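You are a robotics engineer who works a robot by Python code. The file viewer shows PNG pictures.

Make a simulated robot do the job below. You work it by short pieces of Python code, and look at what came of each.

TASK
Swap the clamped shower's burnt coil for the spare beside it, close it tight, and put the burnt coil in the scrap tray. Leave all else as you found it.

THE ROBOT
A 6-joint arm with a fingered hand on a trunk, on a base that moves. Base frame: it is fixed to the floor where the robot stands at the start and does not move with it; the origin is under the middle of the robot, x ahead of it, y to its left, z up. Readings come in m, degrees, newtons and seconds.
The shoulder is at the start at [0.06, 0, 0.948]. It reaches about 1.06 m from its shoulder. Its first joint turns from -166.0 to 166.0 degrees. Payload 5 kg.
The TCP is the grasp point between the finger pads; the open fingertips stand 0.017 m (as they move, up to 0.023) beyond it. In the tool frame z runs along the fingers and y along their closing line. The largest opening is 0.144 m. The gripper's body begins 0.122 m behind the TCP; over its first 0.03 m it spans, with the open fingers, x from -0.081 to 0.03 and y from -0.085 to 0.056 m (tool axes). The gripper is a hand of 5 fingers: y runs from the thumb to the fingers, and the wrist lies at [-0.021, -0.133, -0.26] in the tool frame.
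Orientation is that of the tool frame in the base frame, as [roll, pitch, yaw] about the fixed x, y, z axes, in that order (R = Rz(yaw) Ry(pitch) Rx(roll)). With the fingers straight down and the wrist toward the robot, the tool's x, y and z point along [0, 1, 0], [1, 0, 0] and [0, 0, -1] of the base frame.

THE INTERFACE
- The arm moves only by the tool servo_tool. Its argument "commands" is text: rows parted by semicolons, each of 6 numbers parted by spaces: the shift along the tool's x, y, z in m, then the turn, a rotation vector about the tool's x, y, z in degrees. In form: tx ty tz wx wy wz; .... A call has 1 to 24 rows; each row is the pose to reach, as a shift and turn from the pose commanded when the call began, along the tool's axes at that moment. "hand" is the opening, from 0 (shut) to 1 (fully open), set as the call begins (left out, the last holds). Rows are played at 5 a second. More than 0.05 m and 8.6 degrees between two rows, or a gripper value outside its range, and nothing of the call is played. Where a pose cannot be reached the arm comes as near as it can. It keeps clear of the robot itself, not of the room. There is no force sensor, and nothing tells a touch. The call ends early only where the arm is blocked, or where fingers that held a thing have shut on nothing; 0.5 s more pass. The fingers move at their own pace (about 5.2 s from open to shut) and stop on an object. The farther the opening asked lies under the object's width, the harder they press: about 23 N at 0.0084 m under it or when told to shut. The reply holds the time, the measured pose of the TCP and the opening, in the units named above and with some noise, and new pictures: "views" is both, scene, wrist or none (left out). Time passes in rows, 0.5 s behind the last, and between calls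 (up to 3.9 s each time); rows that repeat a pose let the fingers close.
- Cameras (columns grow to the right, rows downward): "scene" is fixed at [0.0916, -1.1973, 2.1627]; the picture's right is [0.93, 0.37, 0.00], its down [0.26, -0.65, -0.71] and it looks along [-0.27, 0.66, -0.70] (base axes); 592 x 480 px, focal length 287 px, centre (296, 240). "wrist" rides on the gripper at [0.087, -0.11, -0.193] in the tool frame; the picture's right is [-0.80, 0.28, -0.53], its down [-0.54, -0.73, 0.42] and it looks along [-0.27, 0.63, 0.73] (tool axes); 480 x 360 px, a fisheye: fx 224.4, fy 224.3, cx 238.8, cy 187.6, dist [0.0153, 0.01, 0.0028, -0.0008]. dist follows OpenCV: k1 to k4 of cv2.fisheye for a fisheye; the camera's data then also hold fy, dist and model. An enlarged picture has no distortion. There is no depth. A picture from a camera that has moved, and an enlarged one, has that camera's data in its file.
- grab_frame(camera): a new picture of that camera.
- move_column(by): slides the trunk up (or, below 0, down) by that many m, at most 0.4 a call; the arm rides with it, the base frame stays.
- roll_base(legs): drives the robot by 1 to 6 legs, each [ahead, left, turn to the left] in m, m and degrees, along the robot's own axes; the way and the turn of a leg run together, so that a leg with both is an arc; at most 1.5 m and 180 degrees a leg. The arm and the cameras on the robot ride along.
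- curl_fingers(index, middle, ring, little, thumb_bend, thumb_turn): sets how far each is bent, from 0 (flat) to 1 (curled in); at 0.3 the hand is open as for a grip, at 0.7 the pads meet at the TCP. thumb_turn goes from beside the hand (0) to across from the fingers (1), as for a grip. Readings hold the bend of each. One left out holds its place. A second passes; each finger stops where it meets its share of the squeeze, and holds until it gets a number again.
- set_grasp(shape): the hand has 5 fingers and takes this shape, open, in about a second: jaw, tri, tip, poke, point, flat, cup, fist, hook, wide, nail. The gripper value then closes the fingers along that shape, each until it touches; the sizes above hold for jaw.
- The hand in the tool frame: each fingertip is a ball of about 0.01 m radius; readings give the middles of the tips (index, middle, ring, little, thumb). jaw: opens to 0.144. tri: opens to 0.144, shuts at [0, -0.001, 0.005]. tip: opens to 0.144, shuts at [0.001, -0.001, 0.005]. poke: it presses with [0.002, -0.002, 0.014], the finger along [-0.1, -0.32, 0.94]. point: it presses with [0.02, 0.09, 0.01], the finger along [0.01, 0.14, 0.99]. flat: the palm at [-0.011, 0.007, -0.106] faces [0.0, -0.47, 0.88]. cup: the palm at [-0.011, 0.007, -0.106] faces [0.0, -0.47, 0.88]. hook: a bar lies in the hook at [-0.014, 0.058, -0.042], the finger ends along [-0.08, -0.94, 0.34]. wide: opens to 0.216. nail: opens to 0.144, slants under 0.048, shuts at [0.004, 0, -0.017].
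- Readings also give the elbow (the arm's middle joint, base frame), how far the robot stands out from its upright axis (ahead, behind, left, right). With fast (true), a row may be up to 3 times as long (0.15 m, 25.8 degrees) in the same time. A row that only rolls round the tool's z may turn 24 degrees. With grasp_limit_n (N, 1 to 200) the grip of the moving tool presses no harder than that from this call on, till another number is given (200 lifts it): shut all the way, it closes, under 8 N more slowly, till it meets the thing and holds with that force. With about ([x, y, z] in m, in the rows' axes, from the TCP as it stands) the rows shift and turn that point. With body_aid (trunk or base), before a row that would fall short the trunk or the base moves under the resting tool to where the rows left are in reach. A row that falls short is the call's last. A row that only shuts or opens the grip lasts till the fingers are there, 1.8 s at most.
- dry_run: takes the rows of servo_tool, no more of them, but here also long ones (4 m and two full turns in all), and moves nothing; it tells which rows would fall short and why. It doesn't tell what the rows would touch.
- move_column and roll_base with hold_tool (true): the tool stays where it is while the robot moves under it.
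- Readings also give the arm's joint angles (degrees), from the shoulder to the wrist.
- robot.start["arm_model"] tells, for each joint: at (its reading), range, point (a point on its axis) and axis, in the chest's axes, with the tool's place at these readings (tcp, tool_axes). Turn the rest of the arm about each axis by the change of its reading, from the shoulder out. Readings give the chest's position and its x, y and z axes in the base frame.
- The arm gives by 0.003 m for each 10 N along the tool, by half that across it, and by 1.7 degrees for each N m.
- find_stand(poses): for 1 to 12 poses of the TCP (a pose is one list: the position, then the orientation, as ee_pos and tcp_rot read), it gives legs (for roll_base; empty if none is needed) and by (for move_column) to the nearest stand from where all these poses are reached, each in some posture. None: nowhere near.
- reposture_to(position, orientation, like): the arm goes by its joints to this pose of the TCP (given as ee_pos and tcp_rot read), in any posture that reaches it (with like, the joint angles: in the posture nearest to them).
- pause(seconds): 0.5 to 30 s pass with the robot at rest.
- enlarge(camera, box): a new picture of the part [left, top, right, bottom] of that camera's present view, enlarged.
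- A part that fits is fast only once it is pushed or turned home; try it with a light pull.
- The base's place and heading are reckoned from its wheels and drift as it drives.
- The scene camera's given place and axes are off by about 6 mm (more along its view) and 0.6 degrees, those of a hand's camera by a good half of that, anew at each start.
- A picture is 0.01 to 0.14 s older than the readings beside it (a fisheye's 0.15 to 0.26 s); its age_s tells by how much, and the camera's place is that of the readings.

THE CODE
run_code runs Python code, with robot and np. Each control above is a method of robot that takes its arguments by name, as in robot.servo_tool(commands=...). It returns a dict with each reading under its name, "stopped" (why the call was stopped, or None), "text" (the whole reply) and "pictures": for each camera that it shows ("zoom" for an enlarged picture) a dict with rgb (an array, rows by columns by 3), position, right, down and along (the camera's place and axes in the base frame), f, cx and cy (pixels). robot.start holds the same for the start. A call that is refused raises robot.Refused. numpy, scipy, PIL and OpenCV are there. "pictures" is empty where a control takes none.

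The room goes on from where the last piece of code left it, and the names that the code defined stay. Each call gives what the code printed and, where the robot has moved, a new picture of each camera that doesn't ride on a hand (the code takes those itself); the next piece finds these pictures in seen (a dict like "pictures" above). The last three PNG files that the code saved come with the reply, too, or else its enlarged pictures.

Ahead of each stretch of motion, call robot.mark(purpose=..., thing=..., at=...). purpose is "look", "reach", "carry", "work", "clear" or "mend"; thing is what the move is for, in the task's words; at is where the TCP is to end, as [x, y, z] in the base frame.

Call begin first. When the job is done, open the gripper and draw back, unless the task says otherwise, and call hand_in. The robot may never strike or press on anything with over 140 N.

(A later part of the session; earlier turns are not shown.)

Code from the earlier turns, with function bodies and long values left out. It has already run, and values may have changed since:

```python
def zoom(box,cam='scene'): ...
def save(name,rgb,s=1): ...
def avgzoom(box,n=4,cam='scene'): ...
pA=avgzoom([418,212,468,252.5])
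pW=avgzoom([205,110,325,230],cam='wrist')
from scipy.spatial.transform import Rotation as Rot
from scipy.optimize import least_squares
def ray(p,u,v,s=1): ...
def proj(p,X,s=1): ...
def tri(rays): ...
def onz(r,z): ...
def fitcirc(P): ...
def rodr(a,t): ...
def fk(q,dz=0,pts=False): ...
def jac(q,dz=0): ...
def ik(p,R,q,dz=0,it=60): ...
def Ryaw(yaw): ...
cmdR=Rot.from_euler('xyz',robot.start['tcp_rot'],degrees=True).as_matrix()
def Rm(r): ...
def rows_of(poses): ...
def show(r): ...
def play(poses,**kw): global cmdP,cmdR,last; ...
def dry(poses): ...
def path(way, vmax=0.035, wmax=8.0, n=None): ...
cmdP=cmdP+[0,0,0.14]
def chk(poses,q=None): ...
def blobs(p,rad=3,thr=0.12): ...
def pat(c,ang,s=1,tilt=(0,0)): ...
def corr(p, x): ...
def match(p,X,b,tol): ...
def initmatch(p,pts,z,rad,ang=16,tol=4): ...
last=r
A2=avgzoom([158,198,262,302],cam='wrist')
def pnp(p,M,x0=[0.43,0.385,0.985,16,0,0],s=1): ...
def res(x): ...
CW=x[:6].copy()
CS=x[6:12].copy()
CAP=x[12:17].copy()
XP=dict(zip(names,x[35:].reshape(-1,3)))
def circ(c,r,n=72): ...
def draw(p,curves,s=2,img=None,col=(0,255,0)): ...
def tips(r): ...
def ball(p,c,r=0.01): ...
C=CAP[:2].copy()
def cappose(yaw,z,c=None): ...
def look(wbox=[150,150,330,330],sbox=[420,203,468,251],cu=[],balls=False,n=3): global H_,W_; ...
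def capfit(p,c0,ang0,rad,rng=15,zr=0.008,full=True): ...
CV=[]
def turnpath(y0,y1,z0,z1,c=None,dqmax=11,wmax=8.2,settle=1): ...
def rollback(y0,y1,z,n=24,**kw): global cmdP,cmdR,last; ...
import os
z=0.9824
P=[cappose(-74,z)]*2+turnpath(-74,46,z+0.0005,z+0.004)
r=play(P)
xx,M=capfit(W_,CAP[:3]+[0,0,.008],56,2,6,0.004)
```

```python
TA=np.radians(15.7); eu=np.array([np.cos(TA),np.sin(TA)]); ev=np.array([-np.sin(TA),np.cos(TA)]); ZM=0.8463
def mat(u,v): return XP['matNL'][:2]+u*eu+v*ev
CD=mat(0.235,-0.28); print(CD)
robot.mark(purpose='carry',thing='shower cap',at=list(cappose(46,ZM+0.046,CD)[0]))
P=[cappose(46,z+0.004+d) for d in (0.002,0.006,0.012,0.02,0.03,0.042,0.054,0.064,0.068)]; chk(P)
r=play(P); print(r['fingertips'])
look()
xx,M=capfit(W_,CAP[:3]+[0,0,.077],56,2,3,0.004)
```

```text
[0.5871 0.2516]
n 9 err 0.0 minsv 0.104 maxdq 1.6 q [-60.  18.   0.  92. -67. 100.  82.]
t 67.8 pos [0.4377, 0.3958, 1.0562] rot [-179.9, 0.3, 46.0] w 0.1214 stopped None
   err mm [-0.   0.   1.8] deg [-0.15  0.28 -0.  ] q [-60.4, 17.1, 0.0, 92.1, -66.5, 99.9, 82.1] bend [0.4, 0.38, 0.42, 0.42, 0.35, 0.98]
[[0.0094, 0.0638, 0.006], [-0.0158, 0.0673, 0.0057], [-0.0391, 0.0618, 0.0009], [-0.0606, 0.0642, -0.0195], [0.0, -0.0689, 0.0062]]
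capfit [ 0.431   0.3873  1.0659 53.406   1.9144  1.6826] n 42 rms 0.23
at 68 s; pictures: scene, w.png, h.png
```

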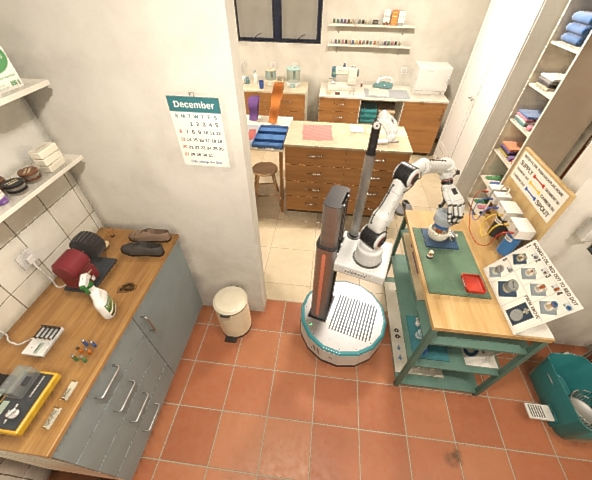

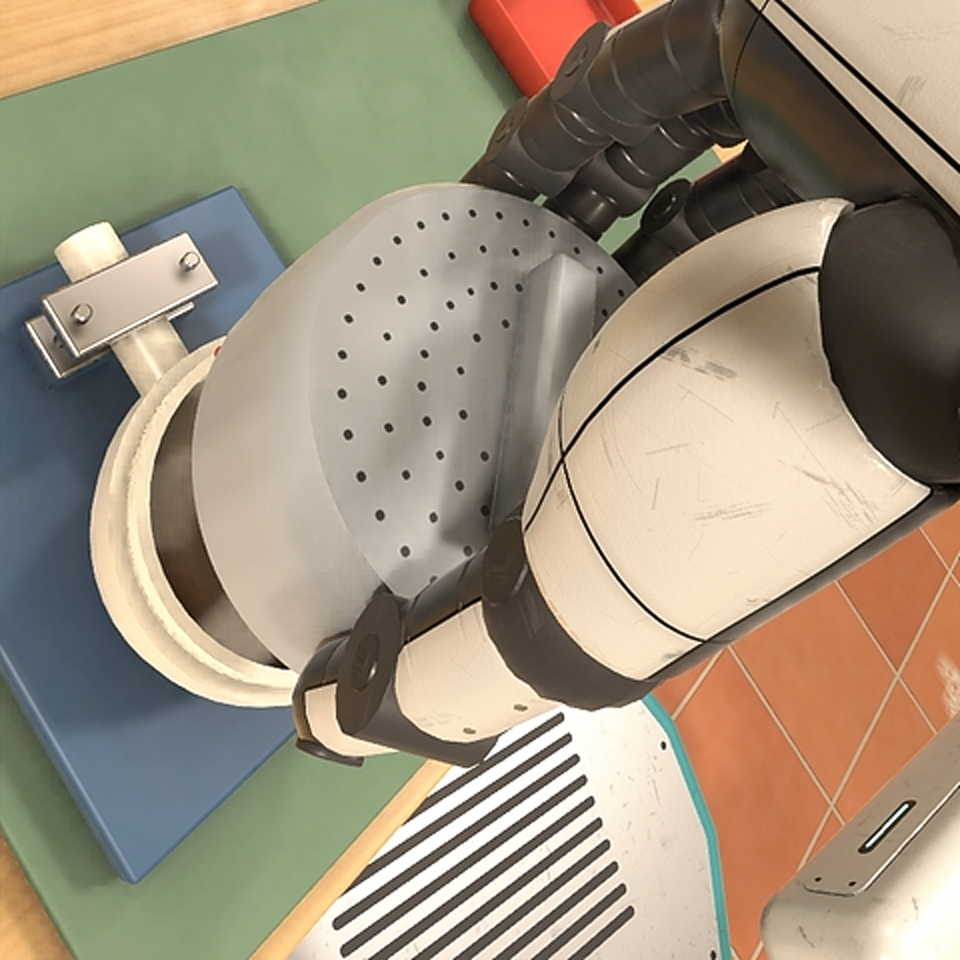

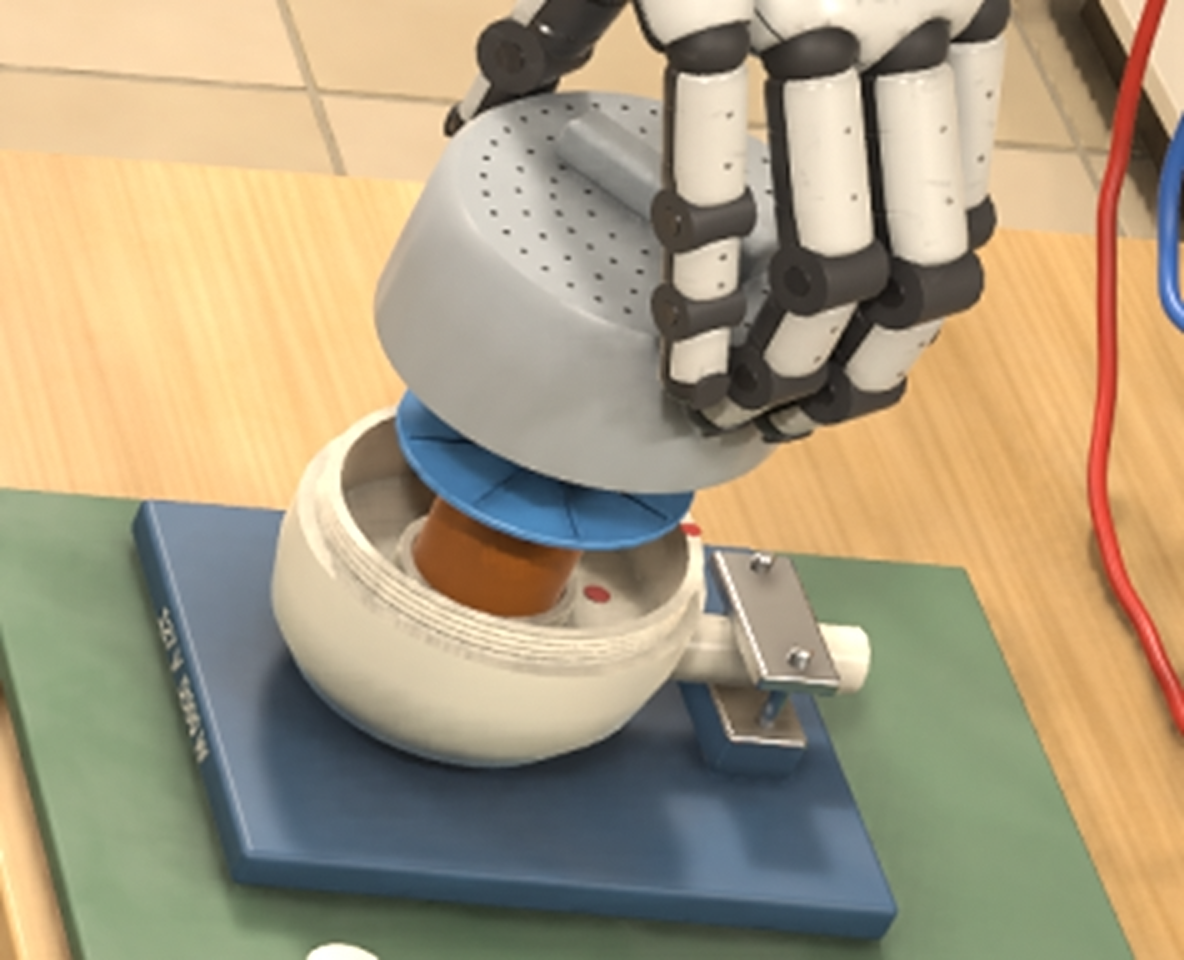

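```python
pd,_=cappose(46,0.8925,CD)
mid=cmdP+(pd-cmdP)*0.66; mid[2]=1.035
P=path([(*cmdP,46),(*mid,46),(pd[0],pd[1],0.95,46),(pd[0],pd[1],0.905,46)],vmax=0.024)+[(np.array([pd[0],pd[1],zz]),Ryaw(46)) for zz in (0.898,0.894,0.8925)]
chk(P); r=play(P); print(r['fingertips'])
def sboxat(X,h=24):
    sc=corr(robot.start['pictures']['scene'],CS); u,v=proj(sc,X)[0]; return [round(u-h),round(v-h),round(u+h),round(v+h)]
look(sbox=sboxat([*CD,0.88]))
xx,M=capfit(W_,[*CD,0.903],53,2,6,0.004)
```

```text
n 17 err 0.0 minsv 0.104 maxdq 3.1 q [-38.  28.   0. 102. -64.  65.  94.]
t 71.7 pos [0.5921, 0.2572, 0.8958] rot [179.5, 0.2, 45.8] w 0.1213 stopped None
   err mm [-0.5 -0.2  3.3] deg [-0.49 -0.22 -0.2 ] q [-38.6, 27.0, 0.0, 102.2, -64.7, 65.6, 93.9] bend [0.4, 0.39, 0.42, 0.42, 0.35, 0.99]
[[0.0094, 0.0638, 0.006], [-0.0158, 0.0673, 0.0057], [-0.0394, 0.0613, 0.0018], [-0.0606, 0.0642, -0.0195], [0.0003, -0.0699, 0.006]]
capfit [ 0.5848  0.2485  0.9076 53.1526  0.8484  1.2515] n 42 rms 0.19
at 72 s; pictures: scene, w.png, h.png
```

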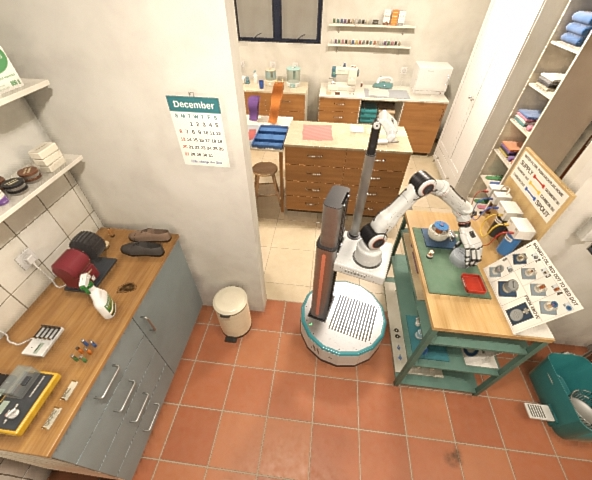

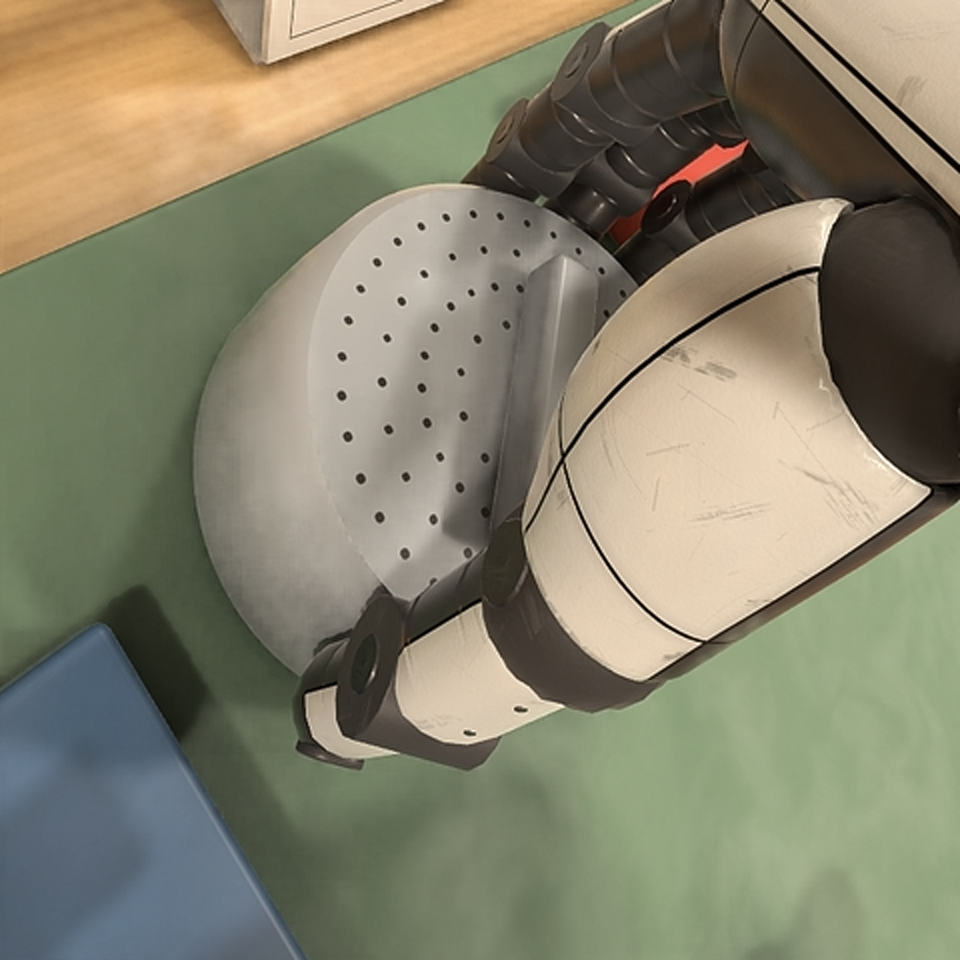

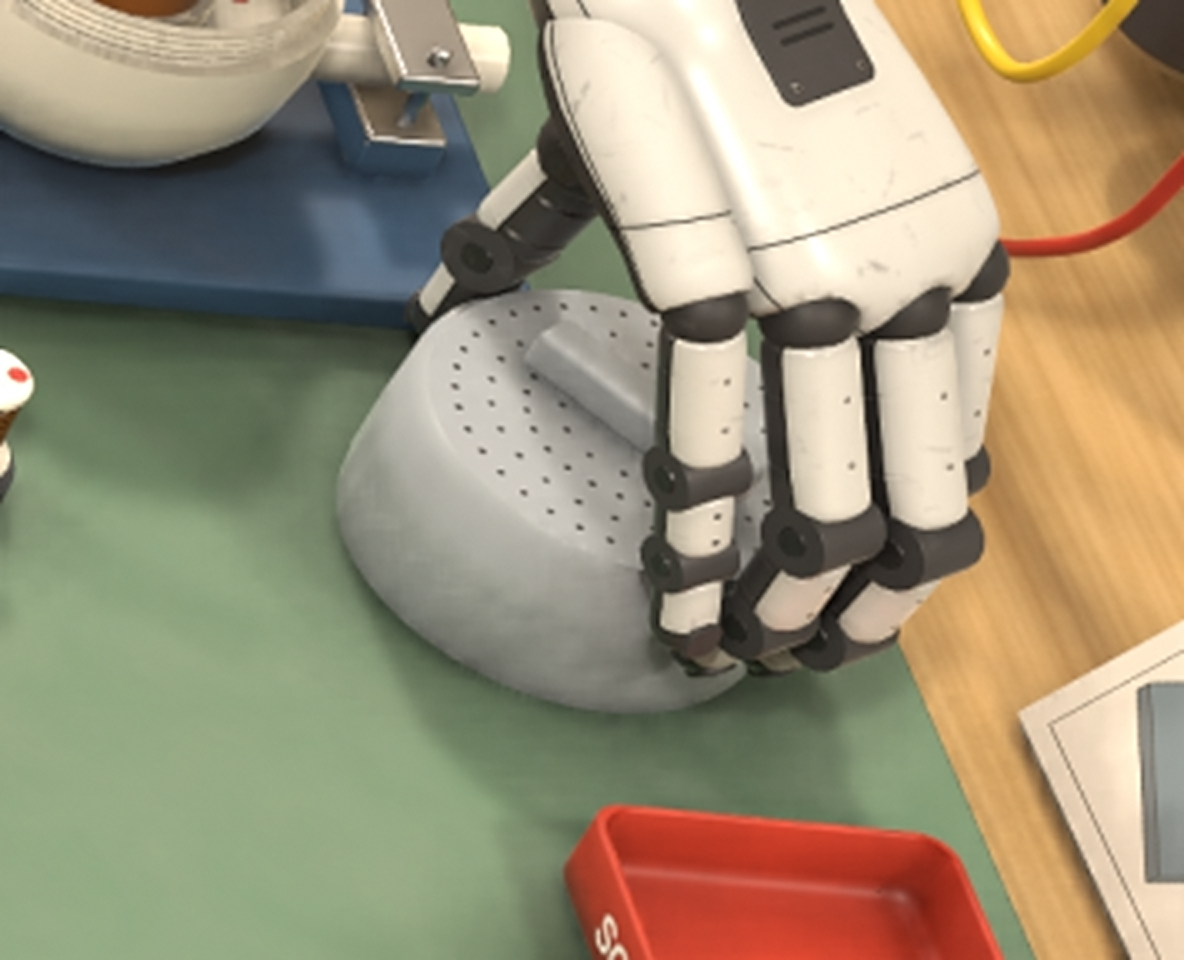

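```python
robot.mark(purpose='clear',thing='shower cap',at=[cmdP[0],cmdP[1],0.96])
r=play([(cmdP,cmdR)],hand=1.0)
D1=corr(avgzoom(sboxat([*C,0.94],17),6),CS)
Hc=corr(avgzoom(sboxat([*CD,0.88])),CS); Wc=corr(avgzoom([150,150,330,330],cam='wrist'),CW)
capfit(Wc,[0.585,0.2485,0.905],53,2,6,0.004)
save('d.png',D1['rgb'],2)
```

```text
t 73.3 pos [0.5938, 0.2577, 0.8926] rot [-179.9, 0.3, 46.0] w 0.1428 stopped None
   err mm [1.2 0.3 0.1] deg [-0.15  0.28 -0.  ] q [-38.3, 27.2, 0.0, 102.3, -63.9, 64.8, 93.6] bend [0.31, 0.3, 0.3, 0.3, 0.31, 0.97]
capfit [ 0.5835  0.2478  0.9056 52.8309 -0.0354  0.1018] n 41 rms 0.08
at 73 s; pictures: scene, d.png
```

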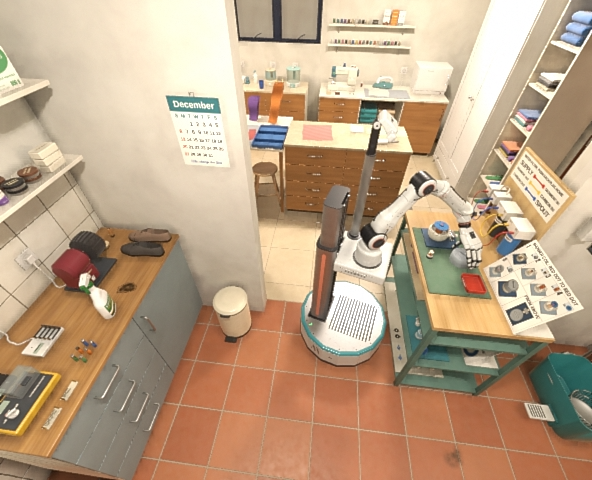

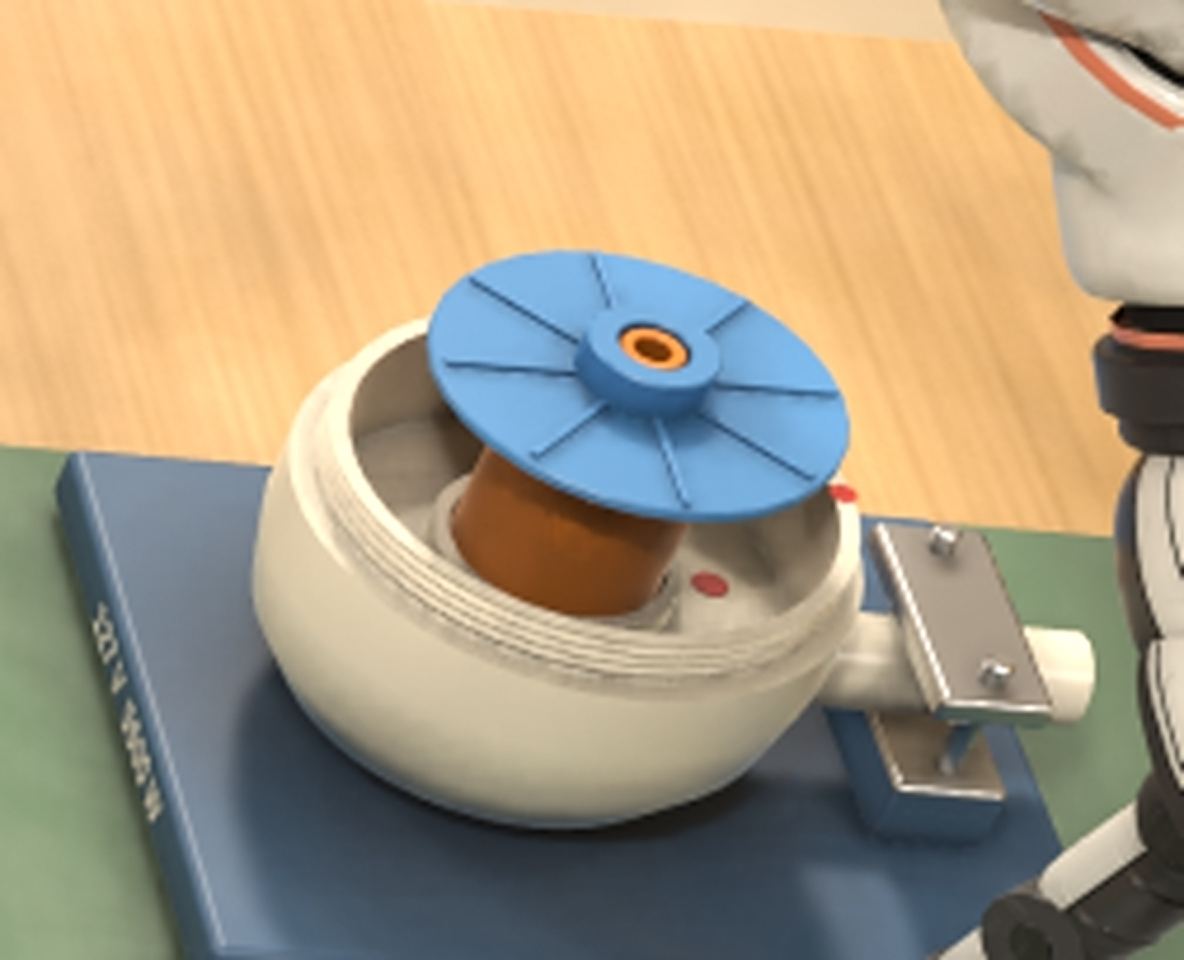

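```python
def onaxis(p,u,v,c=None,s=2):
    c=C if c is None else c
    o,d=ray(p,u,v,s); t=((c-o[:2])@d[:2])/(d[:2]@d[:2]); return o+t*d
def circ_on_axis(p,pts,c=None,z0=0.95):
    c=C if c is None else c
    f=lambda x:[np.linalg.norm(onz(ray(p,u,v,2),x[0])[:2]-c)-x[1] for u,v in pts]
    o=least_squares(f,[z0,0.03]); return o.x,np.abs(o.fun).max()
print('stub top',onaxis(D1,654,348))
print('disc top edge',circ_on_axis(D1,[(430,335),(470,275),(560,251),(650,259),(750,298),(820,355),(850,420)]))
print('disc low edge',circ_on_axis(D1,[(429,360),(470,430),(540,482),(620,512),(700,522),(790,505),(835,475)]))
print('hub top',circ_on_axis(D1,[(587,342),(630,308),(690,320),(721,358),(680,389),(620,376)]))
print('hub bottom',circ_on_axis(D1,[(577,365),(600,398),(660,416),(700,403)]))
print('stub',circ_on_axis(D1,[(621,343),(645,328),(687,352),(665,368)]))
print('rim inner',circ_on_axis(D1,[(351,420),(375,362),(420,335),(380,505),(450,572),(560,621),(680,633),(790,602),(838,530)]))
print('floor edge',circ_on_axis(D1,[(360,442),(400,421),(450,412),(760,535),(795,590)]))
print('ring outer',circ_on_axis(D1,[(432,520),(445,488),(470,474),(678,580),(660,612),(440,550)]))
for z_ in (0.905,0.91,0.915,0.92): print('dot floor',onz(ray(D1,709,584,2),z_)[:2]-C)
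for z_ in (0.94,0.943): print('dot rim',onz(ray(D1,843,494,2),z_)[:2]-C)
print('sleeve sides',np.linalg.norm(onaxis(D1,470,482)[:2]-C),np.linalg.norm(onaxis(D1,673,550)[:2]-C))
```

```text
stub top [0.432  0.3901 0.9788]
disc top edge (array([0.9699, 0.0437]), np.float64(0.0005969045692897287))
disc low edge (array([0.9664, 0.0434]), np.float64(0.0007262990414638945))
hub top (array([0.9788, 0.0141]), np.float64(0.0006832191934593914))
hub bottom (array([0.8948, 0.0964]), np.float64(0.0065352977762686))
stub (array([0.9789, 0.0068]), np.float64(0.00026551837033666776))
rim inner (array([0.9404, 0.0518]), np.float64(0.001793398122288535))
floor edge (array([0.915 , 0.0507]), np.float64(0.0018166016469408214))
ring outer (array([0.9189, 0.0266]), np.float64(0.0008931269706579092))
dot floor [0.0364 0.0183]
dot floor [0.0349 0.0119]
dot floor [0.0334 0.0055]
dot floor [ 0.0319 -0.0009]
dot rim [0.0524 0.0165]
dot rim [0.0514 0.0126]
sleeve sides 0.022219724834746896 0.021548854496980747
at 73 s; pictures: none, as the robot has not moved
```

```python
CAPD=np.array([0.5835,0.2478,0.9056])
P=path([(*cmdP,46),(cmdP[0],cmdP[1],0.935,46),(cmdP[0]-0.012,cmdP[1]+0.01,0.975,48)],vmax=0.025); chk(P); r=play(P)
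robot.mark(purpose='reach',thing='blue disc',at=[C[0],C[1],0.988])
r=robot.set_grasp(shape='tri'); last=r; show(r); print(r['fingertips'])
P=path([(*cmdP,48),(0.53,0.305,1.03,60),(0.455,0.372,1.035,76),(C[0],C[1]+0.002,1.015,80)],vmax=0.016)
P+=P[-1:]; chk(P); r=play(P,hand=0.30); print(r['fingertips'])
look(wbox=[175,180,285,290],sbox=sboxat([*C,0.98],20),balls=True);
```

```text
n 5 err 0.0 minsv 0.107 maxdq 2.8 q [-40.  20.   0. 100. -63.  73.  83.]
t 74.8 pos [0.5815, 0.266, 0.9749] rot [179.8, 0.0, 47.8] w 0.1428 stopped None
   err mm [ 0.9 -1.4 -0.1] deg [-0.13 -0.15 -0.2 ] q [-39.8, 19.6, 0.0, 100.6, -62.8, 72.5, 83.5] bend [0.31, 0.3, 0.3, 0.3, 0.3, 0.97]
t 75.7 pos [0.5815, 0.2659, 0.9753] rot [179.9, 0.1, 47.8] w 0.1428 stopped None
   err mm [ 0.9 -1.5  0.3] deg [-0.14 -0.01 -0.2 ] q [-39.7, 19.6, 0.0, 100.5, -62.8, 72.6, 83.3] bend [0.31, 0.3, 0.93, 0.93, 0.31, 0.97]
[[0.0113, 0.0784, 0.0047], [-0.0134, 0.082, 0.0059], [-0.0359, -0.0111, -0.0734], [-0.0518, -0.0118, -0.0814], [0.0, -0.0827, 0.0029]]
n 16 err 0.0 minsv 0.111 maxdq 1.8 q [-59.   7.   0. 111. -61.  65.  75.]
t 79.1 pos [0.4322, 0.3907, 1.0148] rot [-180.0, 0.3, 80.0] w 0.0434 stopped None
   err mm [ 0.  -1.3 -0.2] deg [-0.3   0.05 -0.  ] q [-58.9, 6.4, 0.0, 111.7, -60.7, 65.1, 74.3] bend [0.58, 0.58, 0.95, 0.96, 0.58, 1.0]
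[[0.0115, 0.0312, 0.0063], [-0.0119, 0.0329, 0.0066], [-0.0357, -0.0105, -0.0791], [-0.051, -0.0115, -0.0877], [-0.0009, -0.0331, 0.0046]]
at 79 s; pictures: scene, w.png, h.png
```

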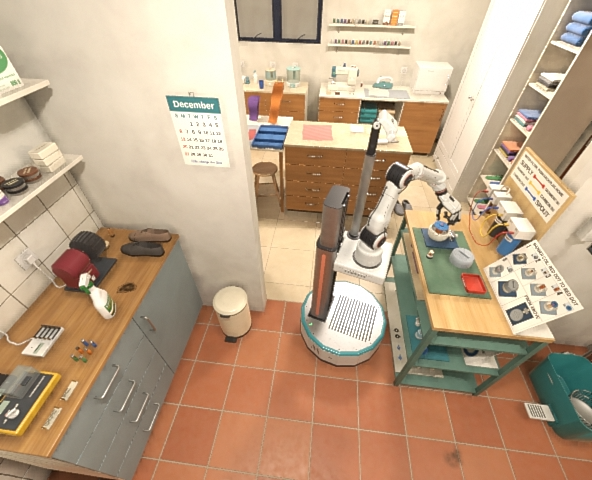

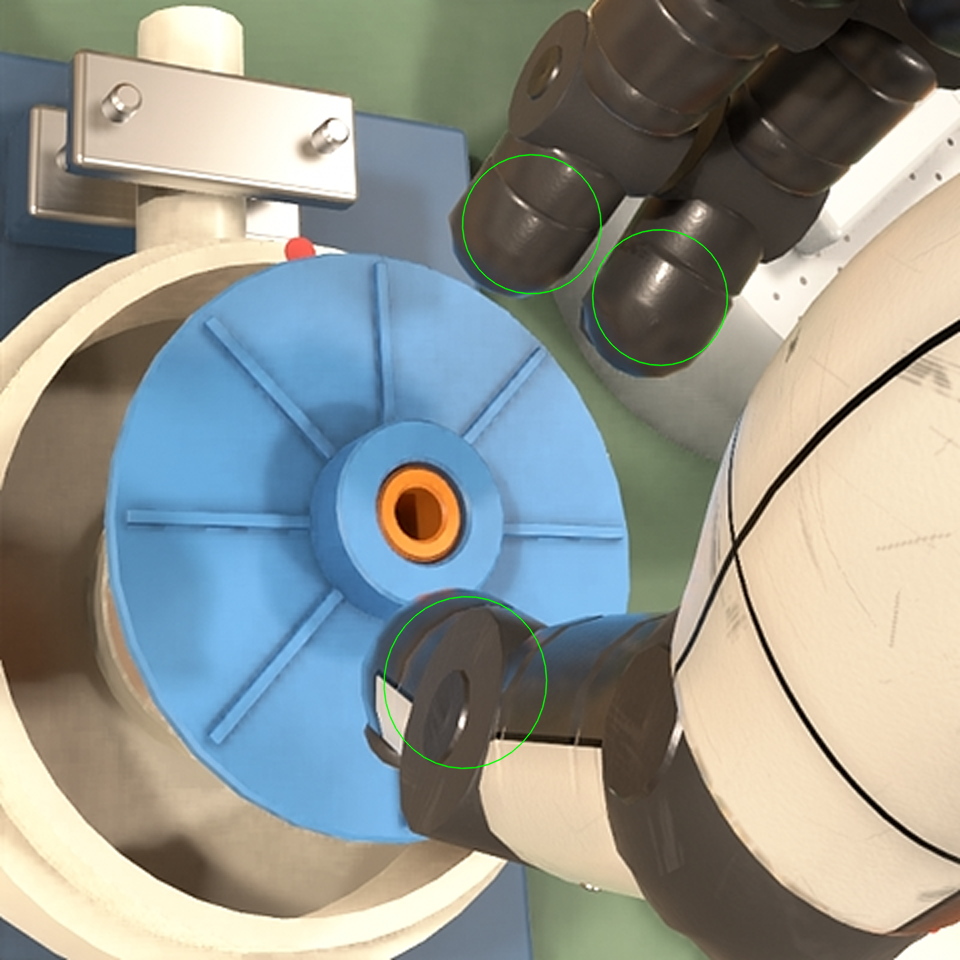

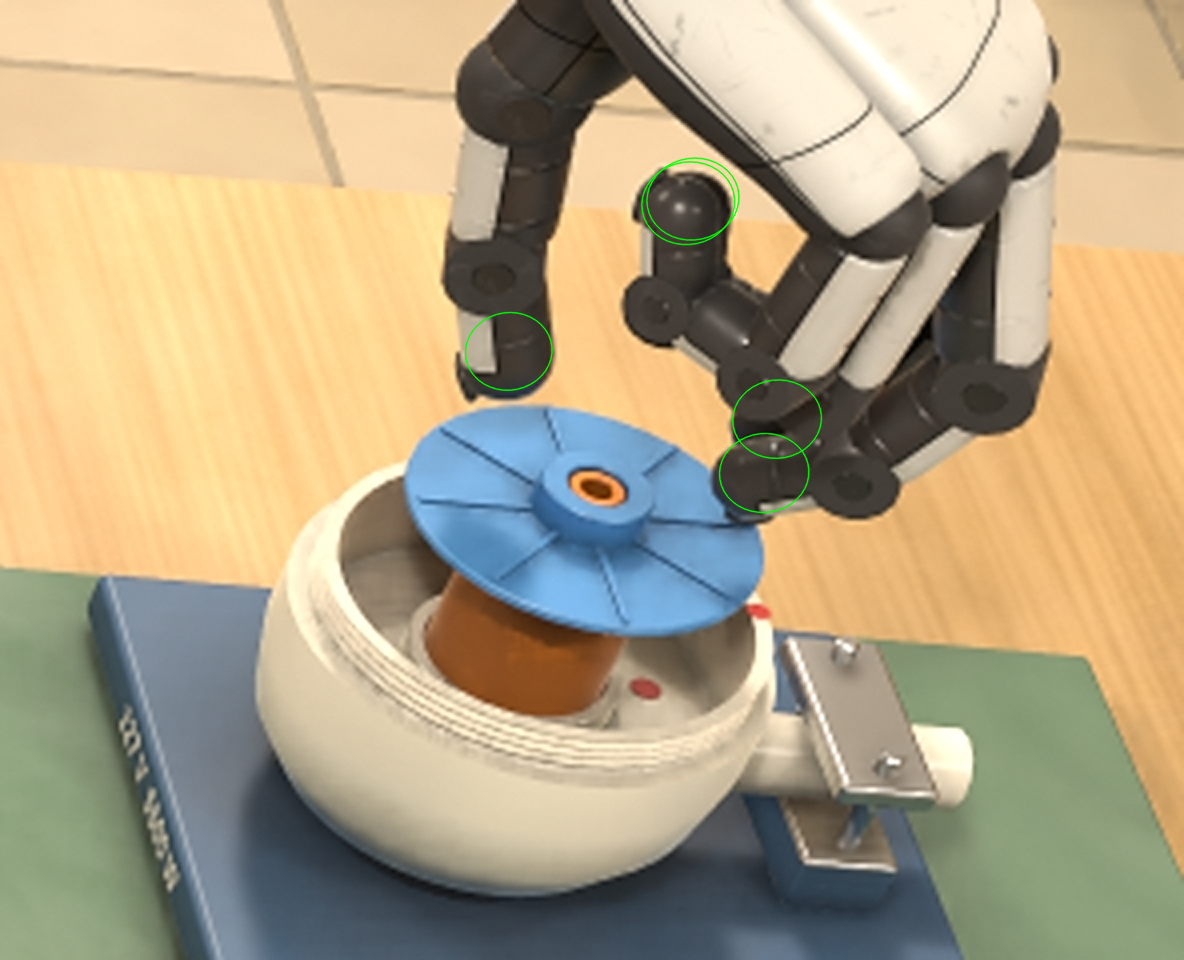

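```python
Wd,Hd=W_,H_
print('stub',tri([ray(Wd,420,514,2),ray(Hd,598,488,2)]),onz(ray(Wd,420,514,2),0.9788))
print('rim dot',tri([ray(Wd,300,249,2),ray(Hd,757,611,2)]))
print('disc',fitcirc([onz(ray(Wd,u,v,2),0.9699) for u,v in [(330,254),(450,272),(560,365),(620,480),(630,580),(118,500),(160,660),(260,785),(200,305)]]))
print('hub top',fitcirc([onz(ray(Wd,u,v,2),0.9788) for u,v in [(410,421),(470,447),(503,520),(480,585),(338,510),(365,572),(355,445)]]))
print('hub bottom',circ_on_axis(Wd,[(311,520),(322,470),(335,585),(370,612)],c=onz(ray(Wd,420,514,2),0.9788)[:2],z0=0.97))
print('rim in',fitcirc([onz(ray(Wd,u,v,2),0.9405) for u,v in [(240,268),(120,310),(40,400),(0,680),(70,810),(200,897),(320,918),(430,890)]]))
# tool pose from the camera's place
Rc=np.array([pW['right'],pW['down'],pW['along']]).T
Z=corr(avgzoom(sboxat([*C,1.01],11),6),CS); save('z.png',draw(Z,[ball(Z,t) for t in tips(last)[[0,1,4]]]+[np.array([t,t-[0,0,0.015]]) for t in tips(last)[[1,4]]]))
```

```text
stub (array([0.4314, 0.3905, 0.9781]), [0.001127085263819691, 0.0011270852638196182]) [0.4299 0.391  0.9788]
rim dot (array([0.4837, 0.4057, 0.9406]), [0.0005923216649706348, 0.000592321664970527])
disc (array([0.4313, 0.3908]), np.float64(0.04290101682550593), np.float64(0.00048657879225515725))
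hub top (array([0.4305, 0.3907]), np.float64(0.01367149659724537), np.float64(0.00024238869739576056))
hub bottom (array([0.9725, 0.0144]), np.float64(0.0003384797992477123))
rim in (array([0.4301, 0.3904]), np.float64(0.05186476598459297), np.float64(0.00045850418030613633))
at 79 s; pictures: z.png
```

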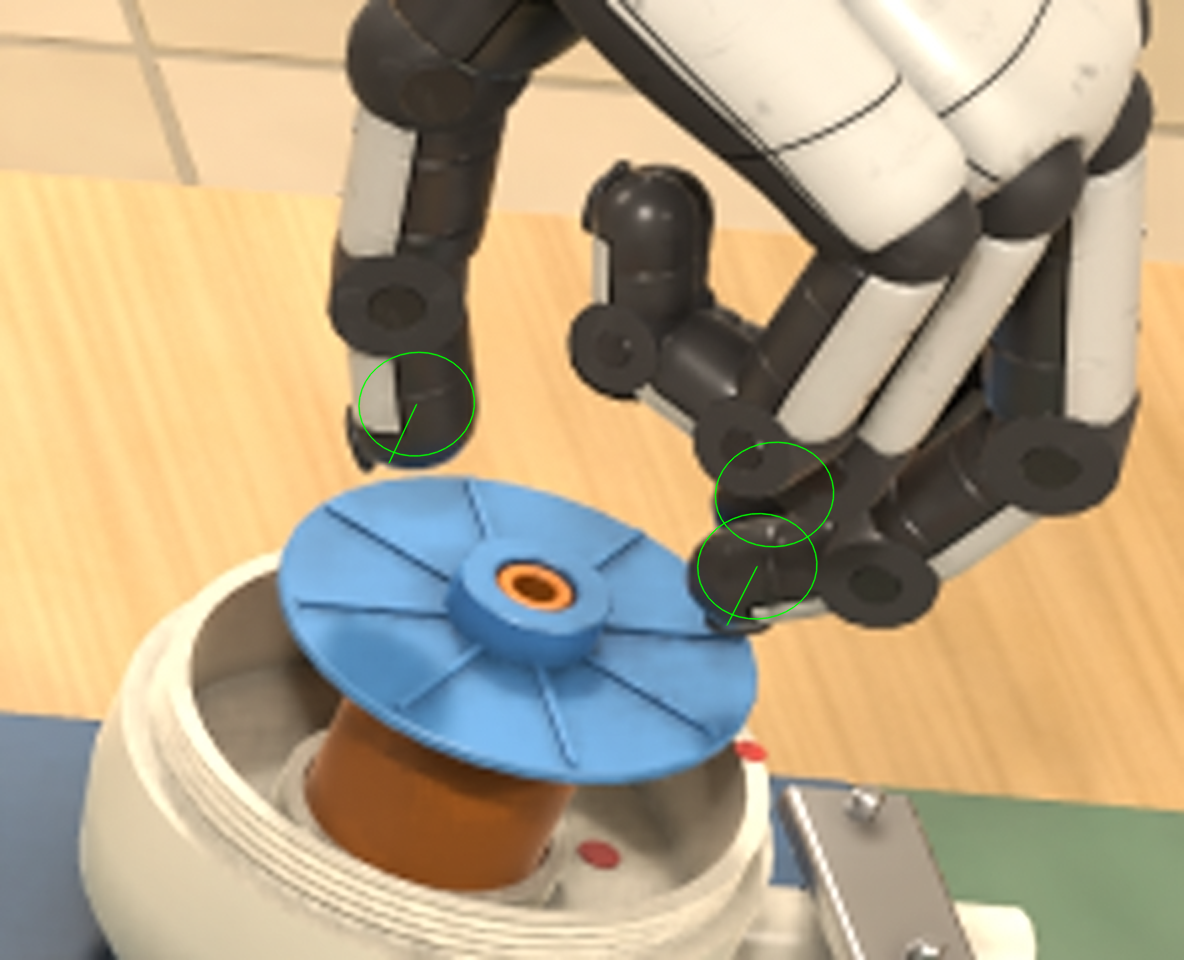

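```python
ts=[];rs=[]
for p,_,r_ in CV+[(Wd,None,last)]:
    Rt=Rm(r_); ts.append(Rt.T@(p['position']-np.array(r_['ee_pos']))); rs.append(Rt.T@np.array([p['right'],p['down'],p['along']]).T)
MT=np.mean(ts,0); MR=Rot.from_matrix(rs).mean().as_matrix(); print(MT,np.std(ts,0),np.std([Rot.from_matrix(a@MR.T).as_rotvec(degrees=True) for a in rs],0))
def toolof(p):
    Rt=np.array([p['right'],p['down'],p['along']]).T@MR.T; return p['position']-Rt@MT,Rt
print(toolof(Wd)[0],cmdP)
def gp(c,z,yaw,off=(0,0.0018)):
    R=Ryaw(yaw); return (np.array([c[0],c[1],z])-R@np.array([off[0],off[1],0]),R)
CH=np.array([0.431,0.3904])
robot.mark(purpose='reach',thing='blue disc',at=list(gp(CH,0.9875,80)[0]))
r=play([gp(CH,zz,80) for zz in (1.008,0.999,0.992,0.9885,0.9875)]); print(r['fingertips'])
r=play([(cmdP,cmdR)],hand=0.05,grasp_limit_n=15); print(r['fingertips'])
look(wbox=[185,180,285,280],sbox=sboxat([*C,0.975],13));
```

```text
[ 0.0909 -0.1109 -0.1948] [0.0009 0.0008 0.0011] [0.0626 0.0743 0.082 ]
[0.4321 0.3911 1.0147] [0.4322 0.392  1.015 ]
t 80.5 pos [0.4286, 0.3902, 0.991] rot [180.0, 0.0, 80.0] w 0.0426 stopped None
   err mm [-0.6 -0.5  3.5] deg [0. 0. 0.] q [-59.1, 7.7, 0.0, 113.8, -61.4, 62.1, 78.3] bend [0.58, 0.58, 0.95, 0.96, 0.58, 1.0]
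[[0.0115, 0.0312, 0.0063], [-0.0119, 0.0329, 0.0066], [-0.0357, -0.0105, -0.0791], [-0.051, -0.0115, -0.0877], [-0.0009, -0.0331, 0.0046]]
t 81.8 pos [0.4303, 0.3903, 0.9896] rot [-180.0, -0.1, 80.1] w 0.0236 stopped None
   err mm [ 1.1 -0.4  2.1] deg [ 0.1  -0.02  0.1 ] q [-59.0, 7.7, 0.0, 114.0, -61.4, 61.7, 78.6] bend [0.66, 0.65, 0.99, 1.0, 0.63, 1.0]
[[0.0119, 0.019, 0.0049], [-0.0129, 0.0199, 0.0046], [-0.035, -0.0099, -0.0857], [-0.0505, -0.011, -0.095], [0.0002, -0.0188, 0.0031]]
at 82 s; pictures: scene, w.png, h.png
```

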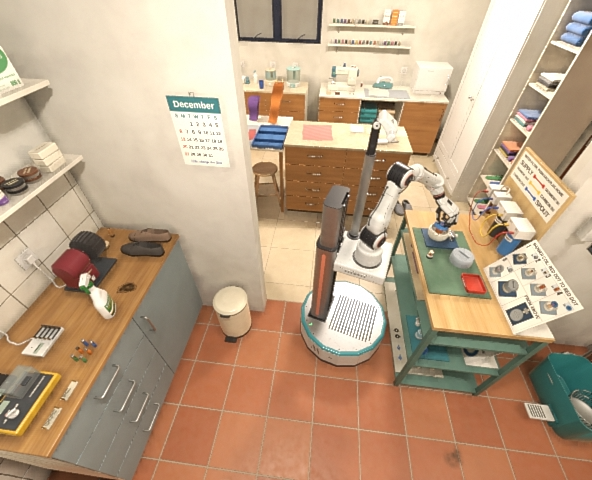

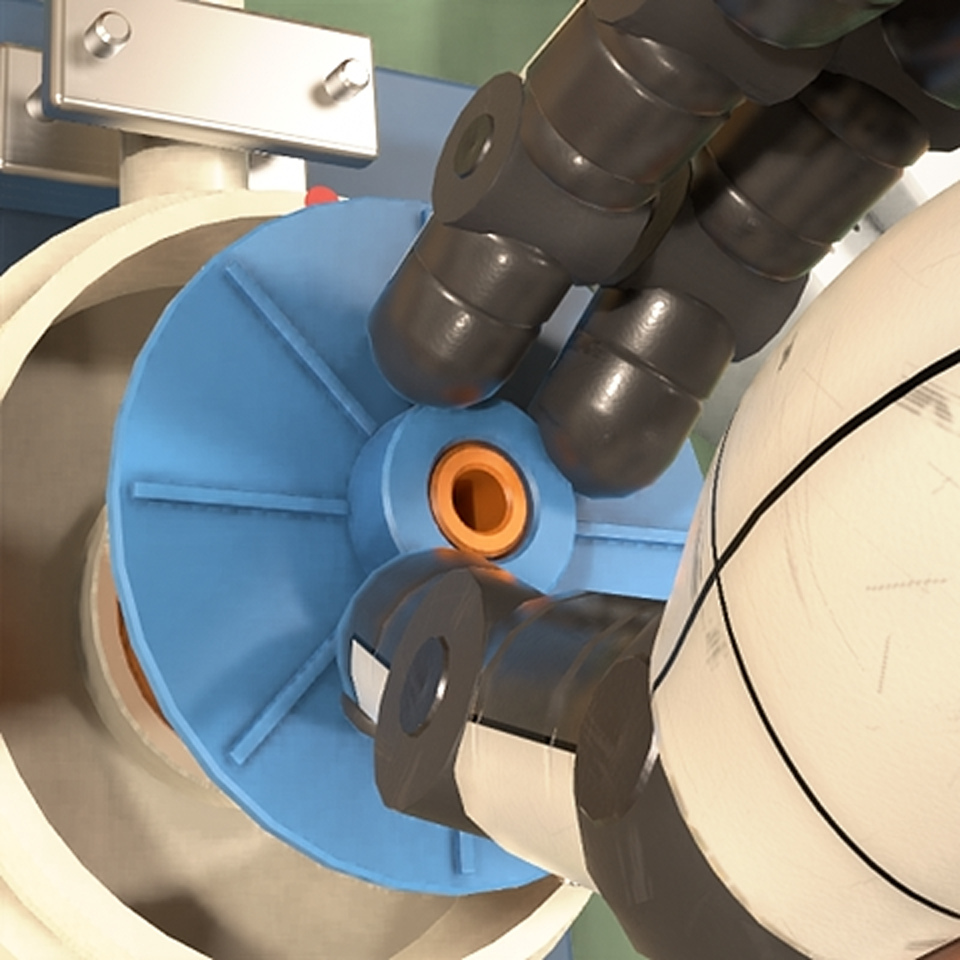

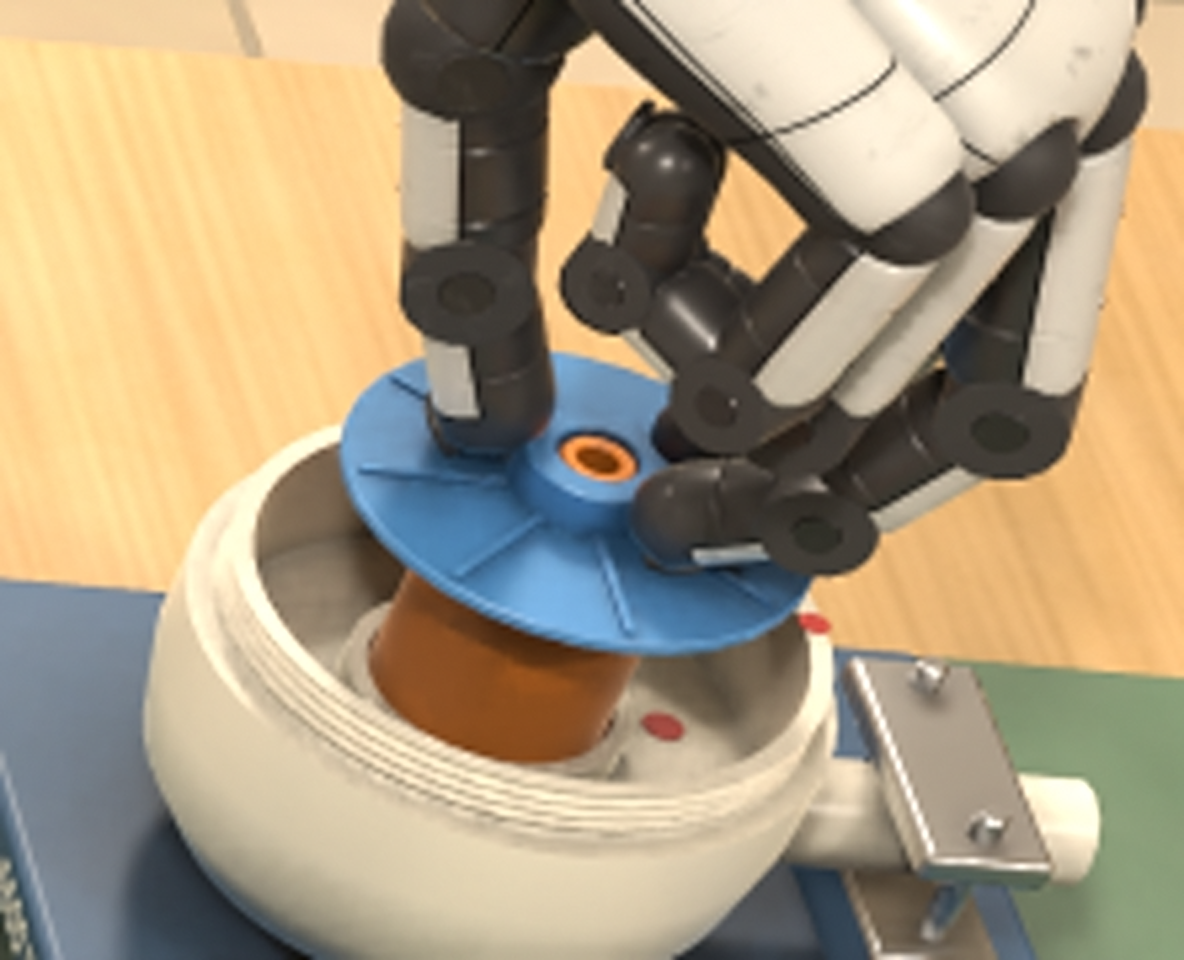

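```python
print('bar top',tri([ray(corr(A2,CW),479,318,2),ray(corr(pA,CS),655,315,2)]))
a2=corr(A2,CW); 
def box_edges(c,ang,L,Wd_,H):
    R=Rot.from_euler('z',ang,degrees=True); out=[]
    for h in (0,H): out.append(np.array(c)+R.apply([[-Wd_/2,-L/2,h],[Wd_/2,-L/2,h],[Wd_/2,L/2,h],[-Wd_/2,L/2,h],[-Wd_/2,-L/2,h]]))
    return out
save('bar.png',np.hstack([draw(a2,box_edges(CAP[:3],15.7,0.07,0.014,0.014)),draw(corr(pA,CS),box_edges(CAP[:3],15.7,0.07,0.014,0.014))[:,300:900]])[:640])
OD=(0,0.0007)
robot.mark(purpose='mend',thing='blue disc',at=list(gp(CH,0.9745,80,OD)[0]))
r=play([gp(CH,zz,80,OD) for zz in (0.990,0.992,0.993,0.994,0.995,0.996,0.996,0.996,0.996,0.996,0.996,0.996,0.995,0.994)],hand=0.72); print(r['fingertips'])
look(wbox=[160,160,300,300],sbox=sboxat([*C,0.975],15));
```

```text
bar top (array([0.4455, 0.3591, 1.0012]), [0.00013565352318763155, 0.00013565352318772766])
t 84.8 pos [0.4297, 0.39, 0.9938] rot [-179.8, 0.1, 80.0] w 0.1027 stopped None
   err mm [-0.6 -0.5 -0.2] deg [-0.06  0.21 -0.  ] q [-58.9, 7.4, 0.0, 113.8, -61.1, 62.2, 77.8] bend [0.41, 0.41, 0.95, 0.96, 0.42, 0.99]
[[0.0131, 0.0621, 0.0064], [-0.0124, 0.0623, 0.0053], [-0.035, -0.0107, -0.0783], [-0.0516, -0.011, -0.0879], [-0.0002, -0.063, 0.004]]
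at 85 s; pictures: scene, bar.png, w.png, h.png
```

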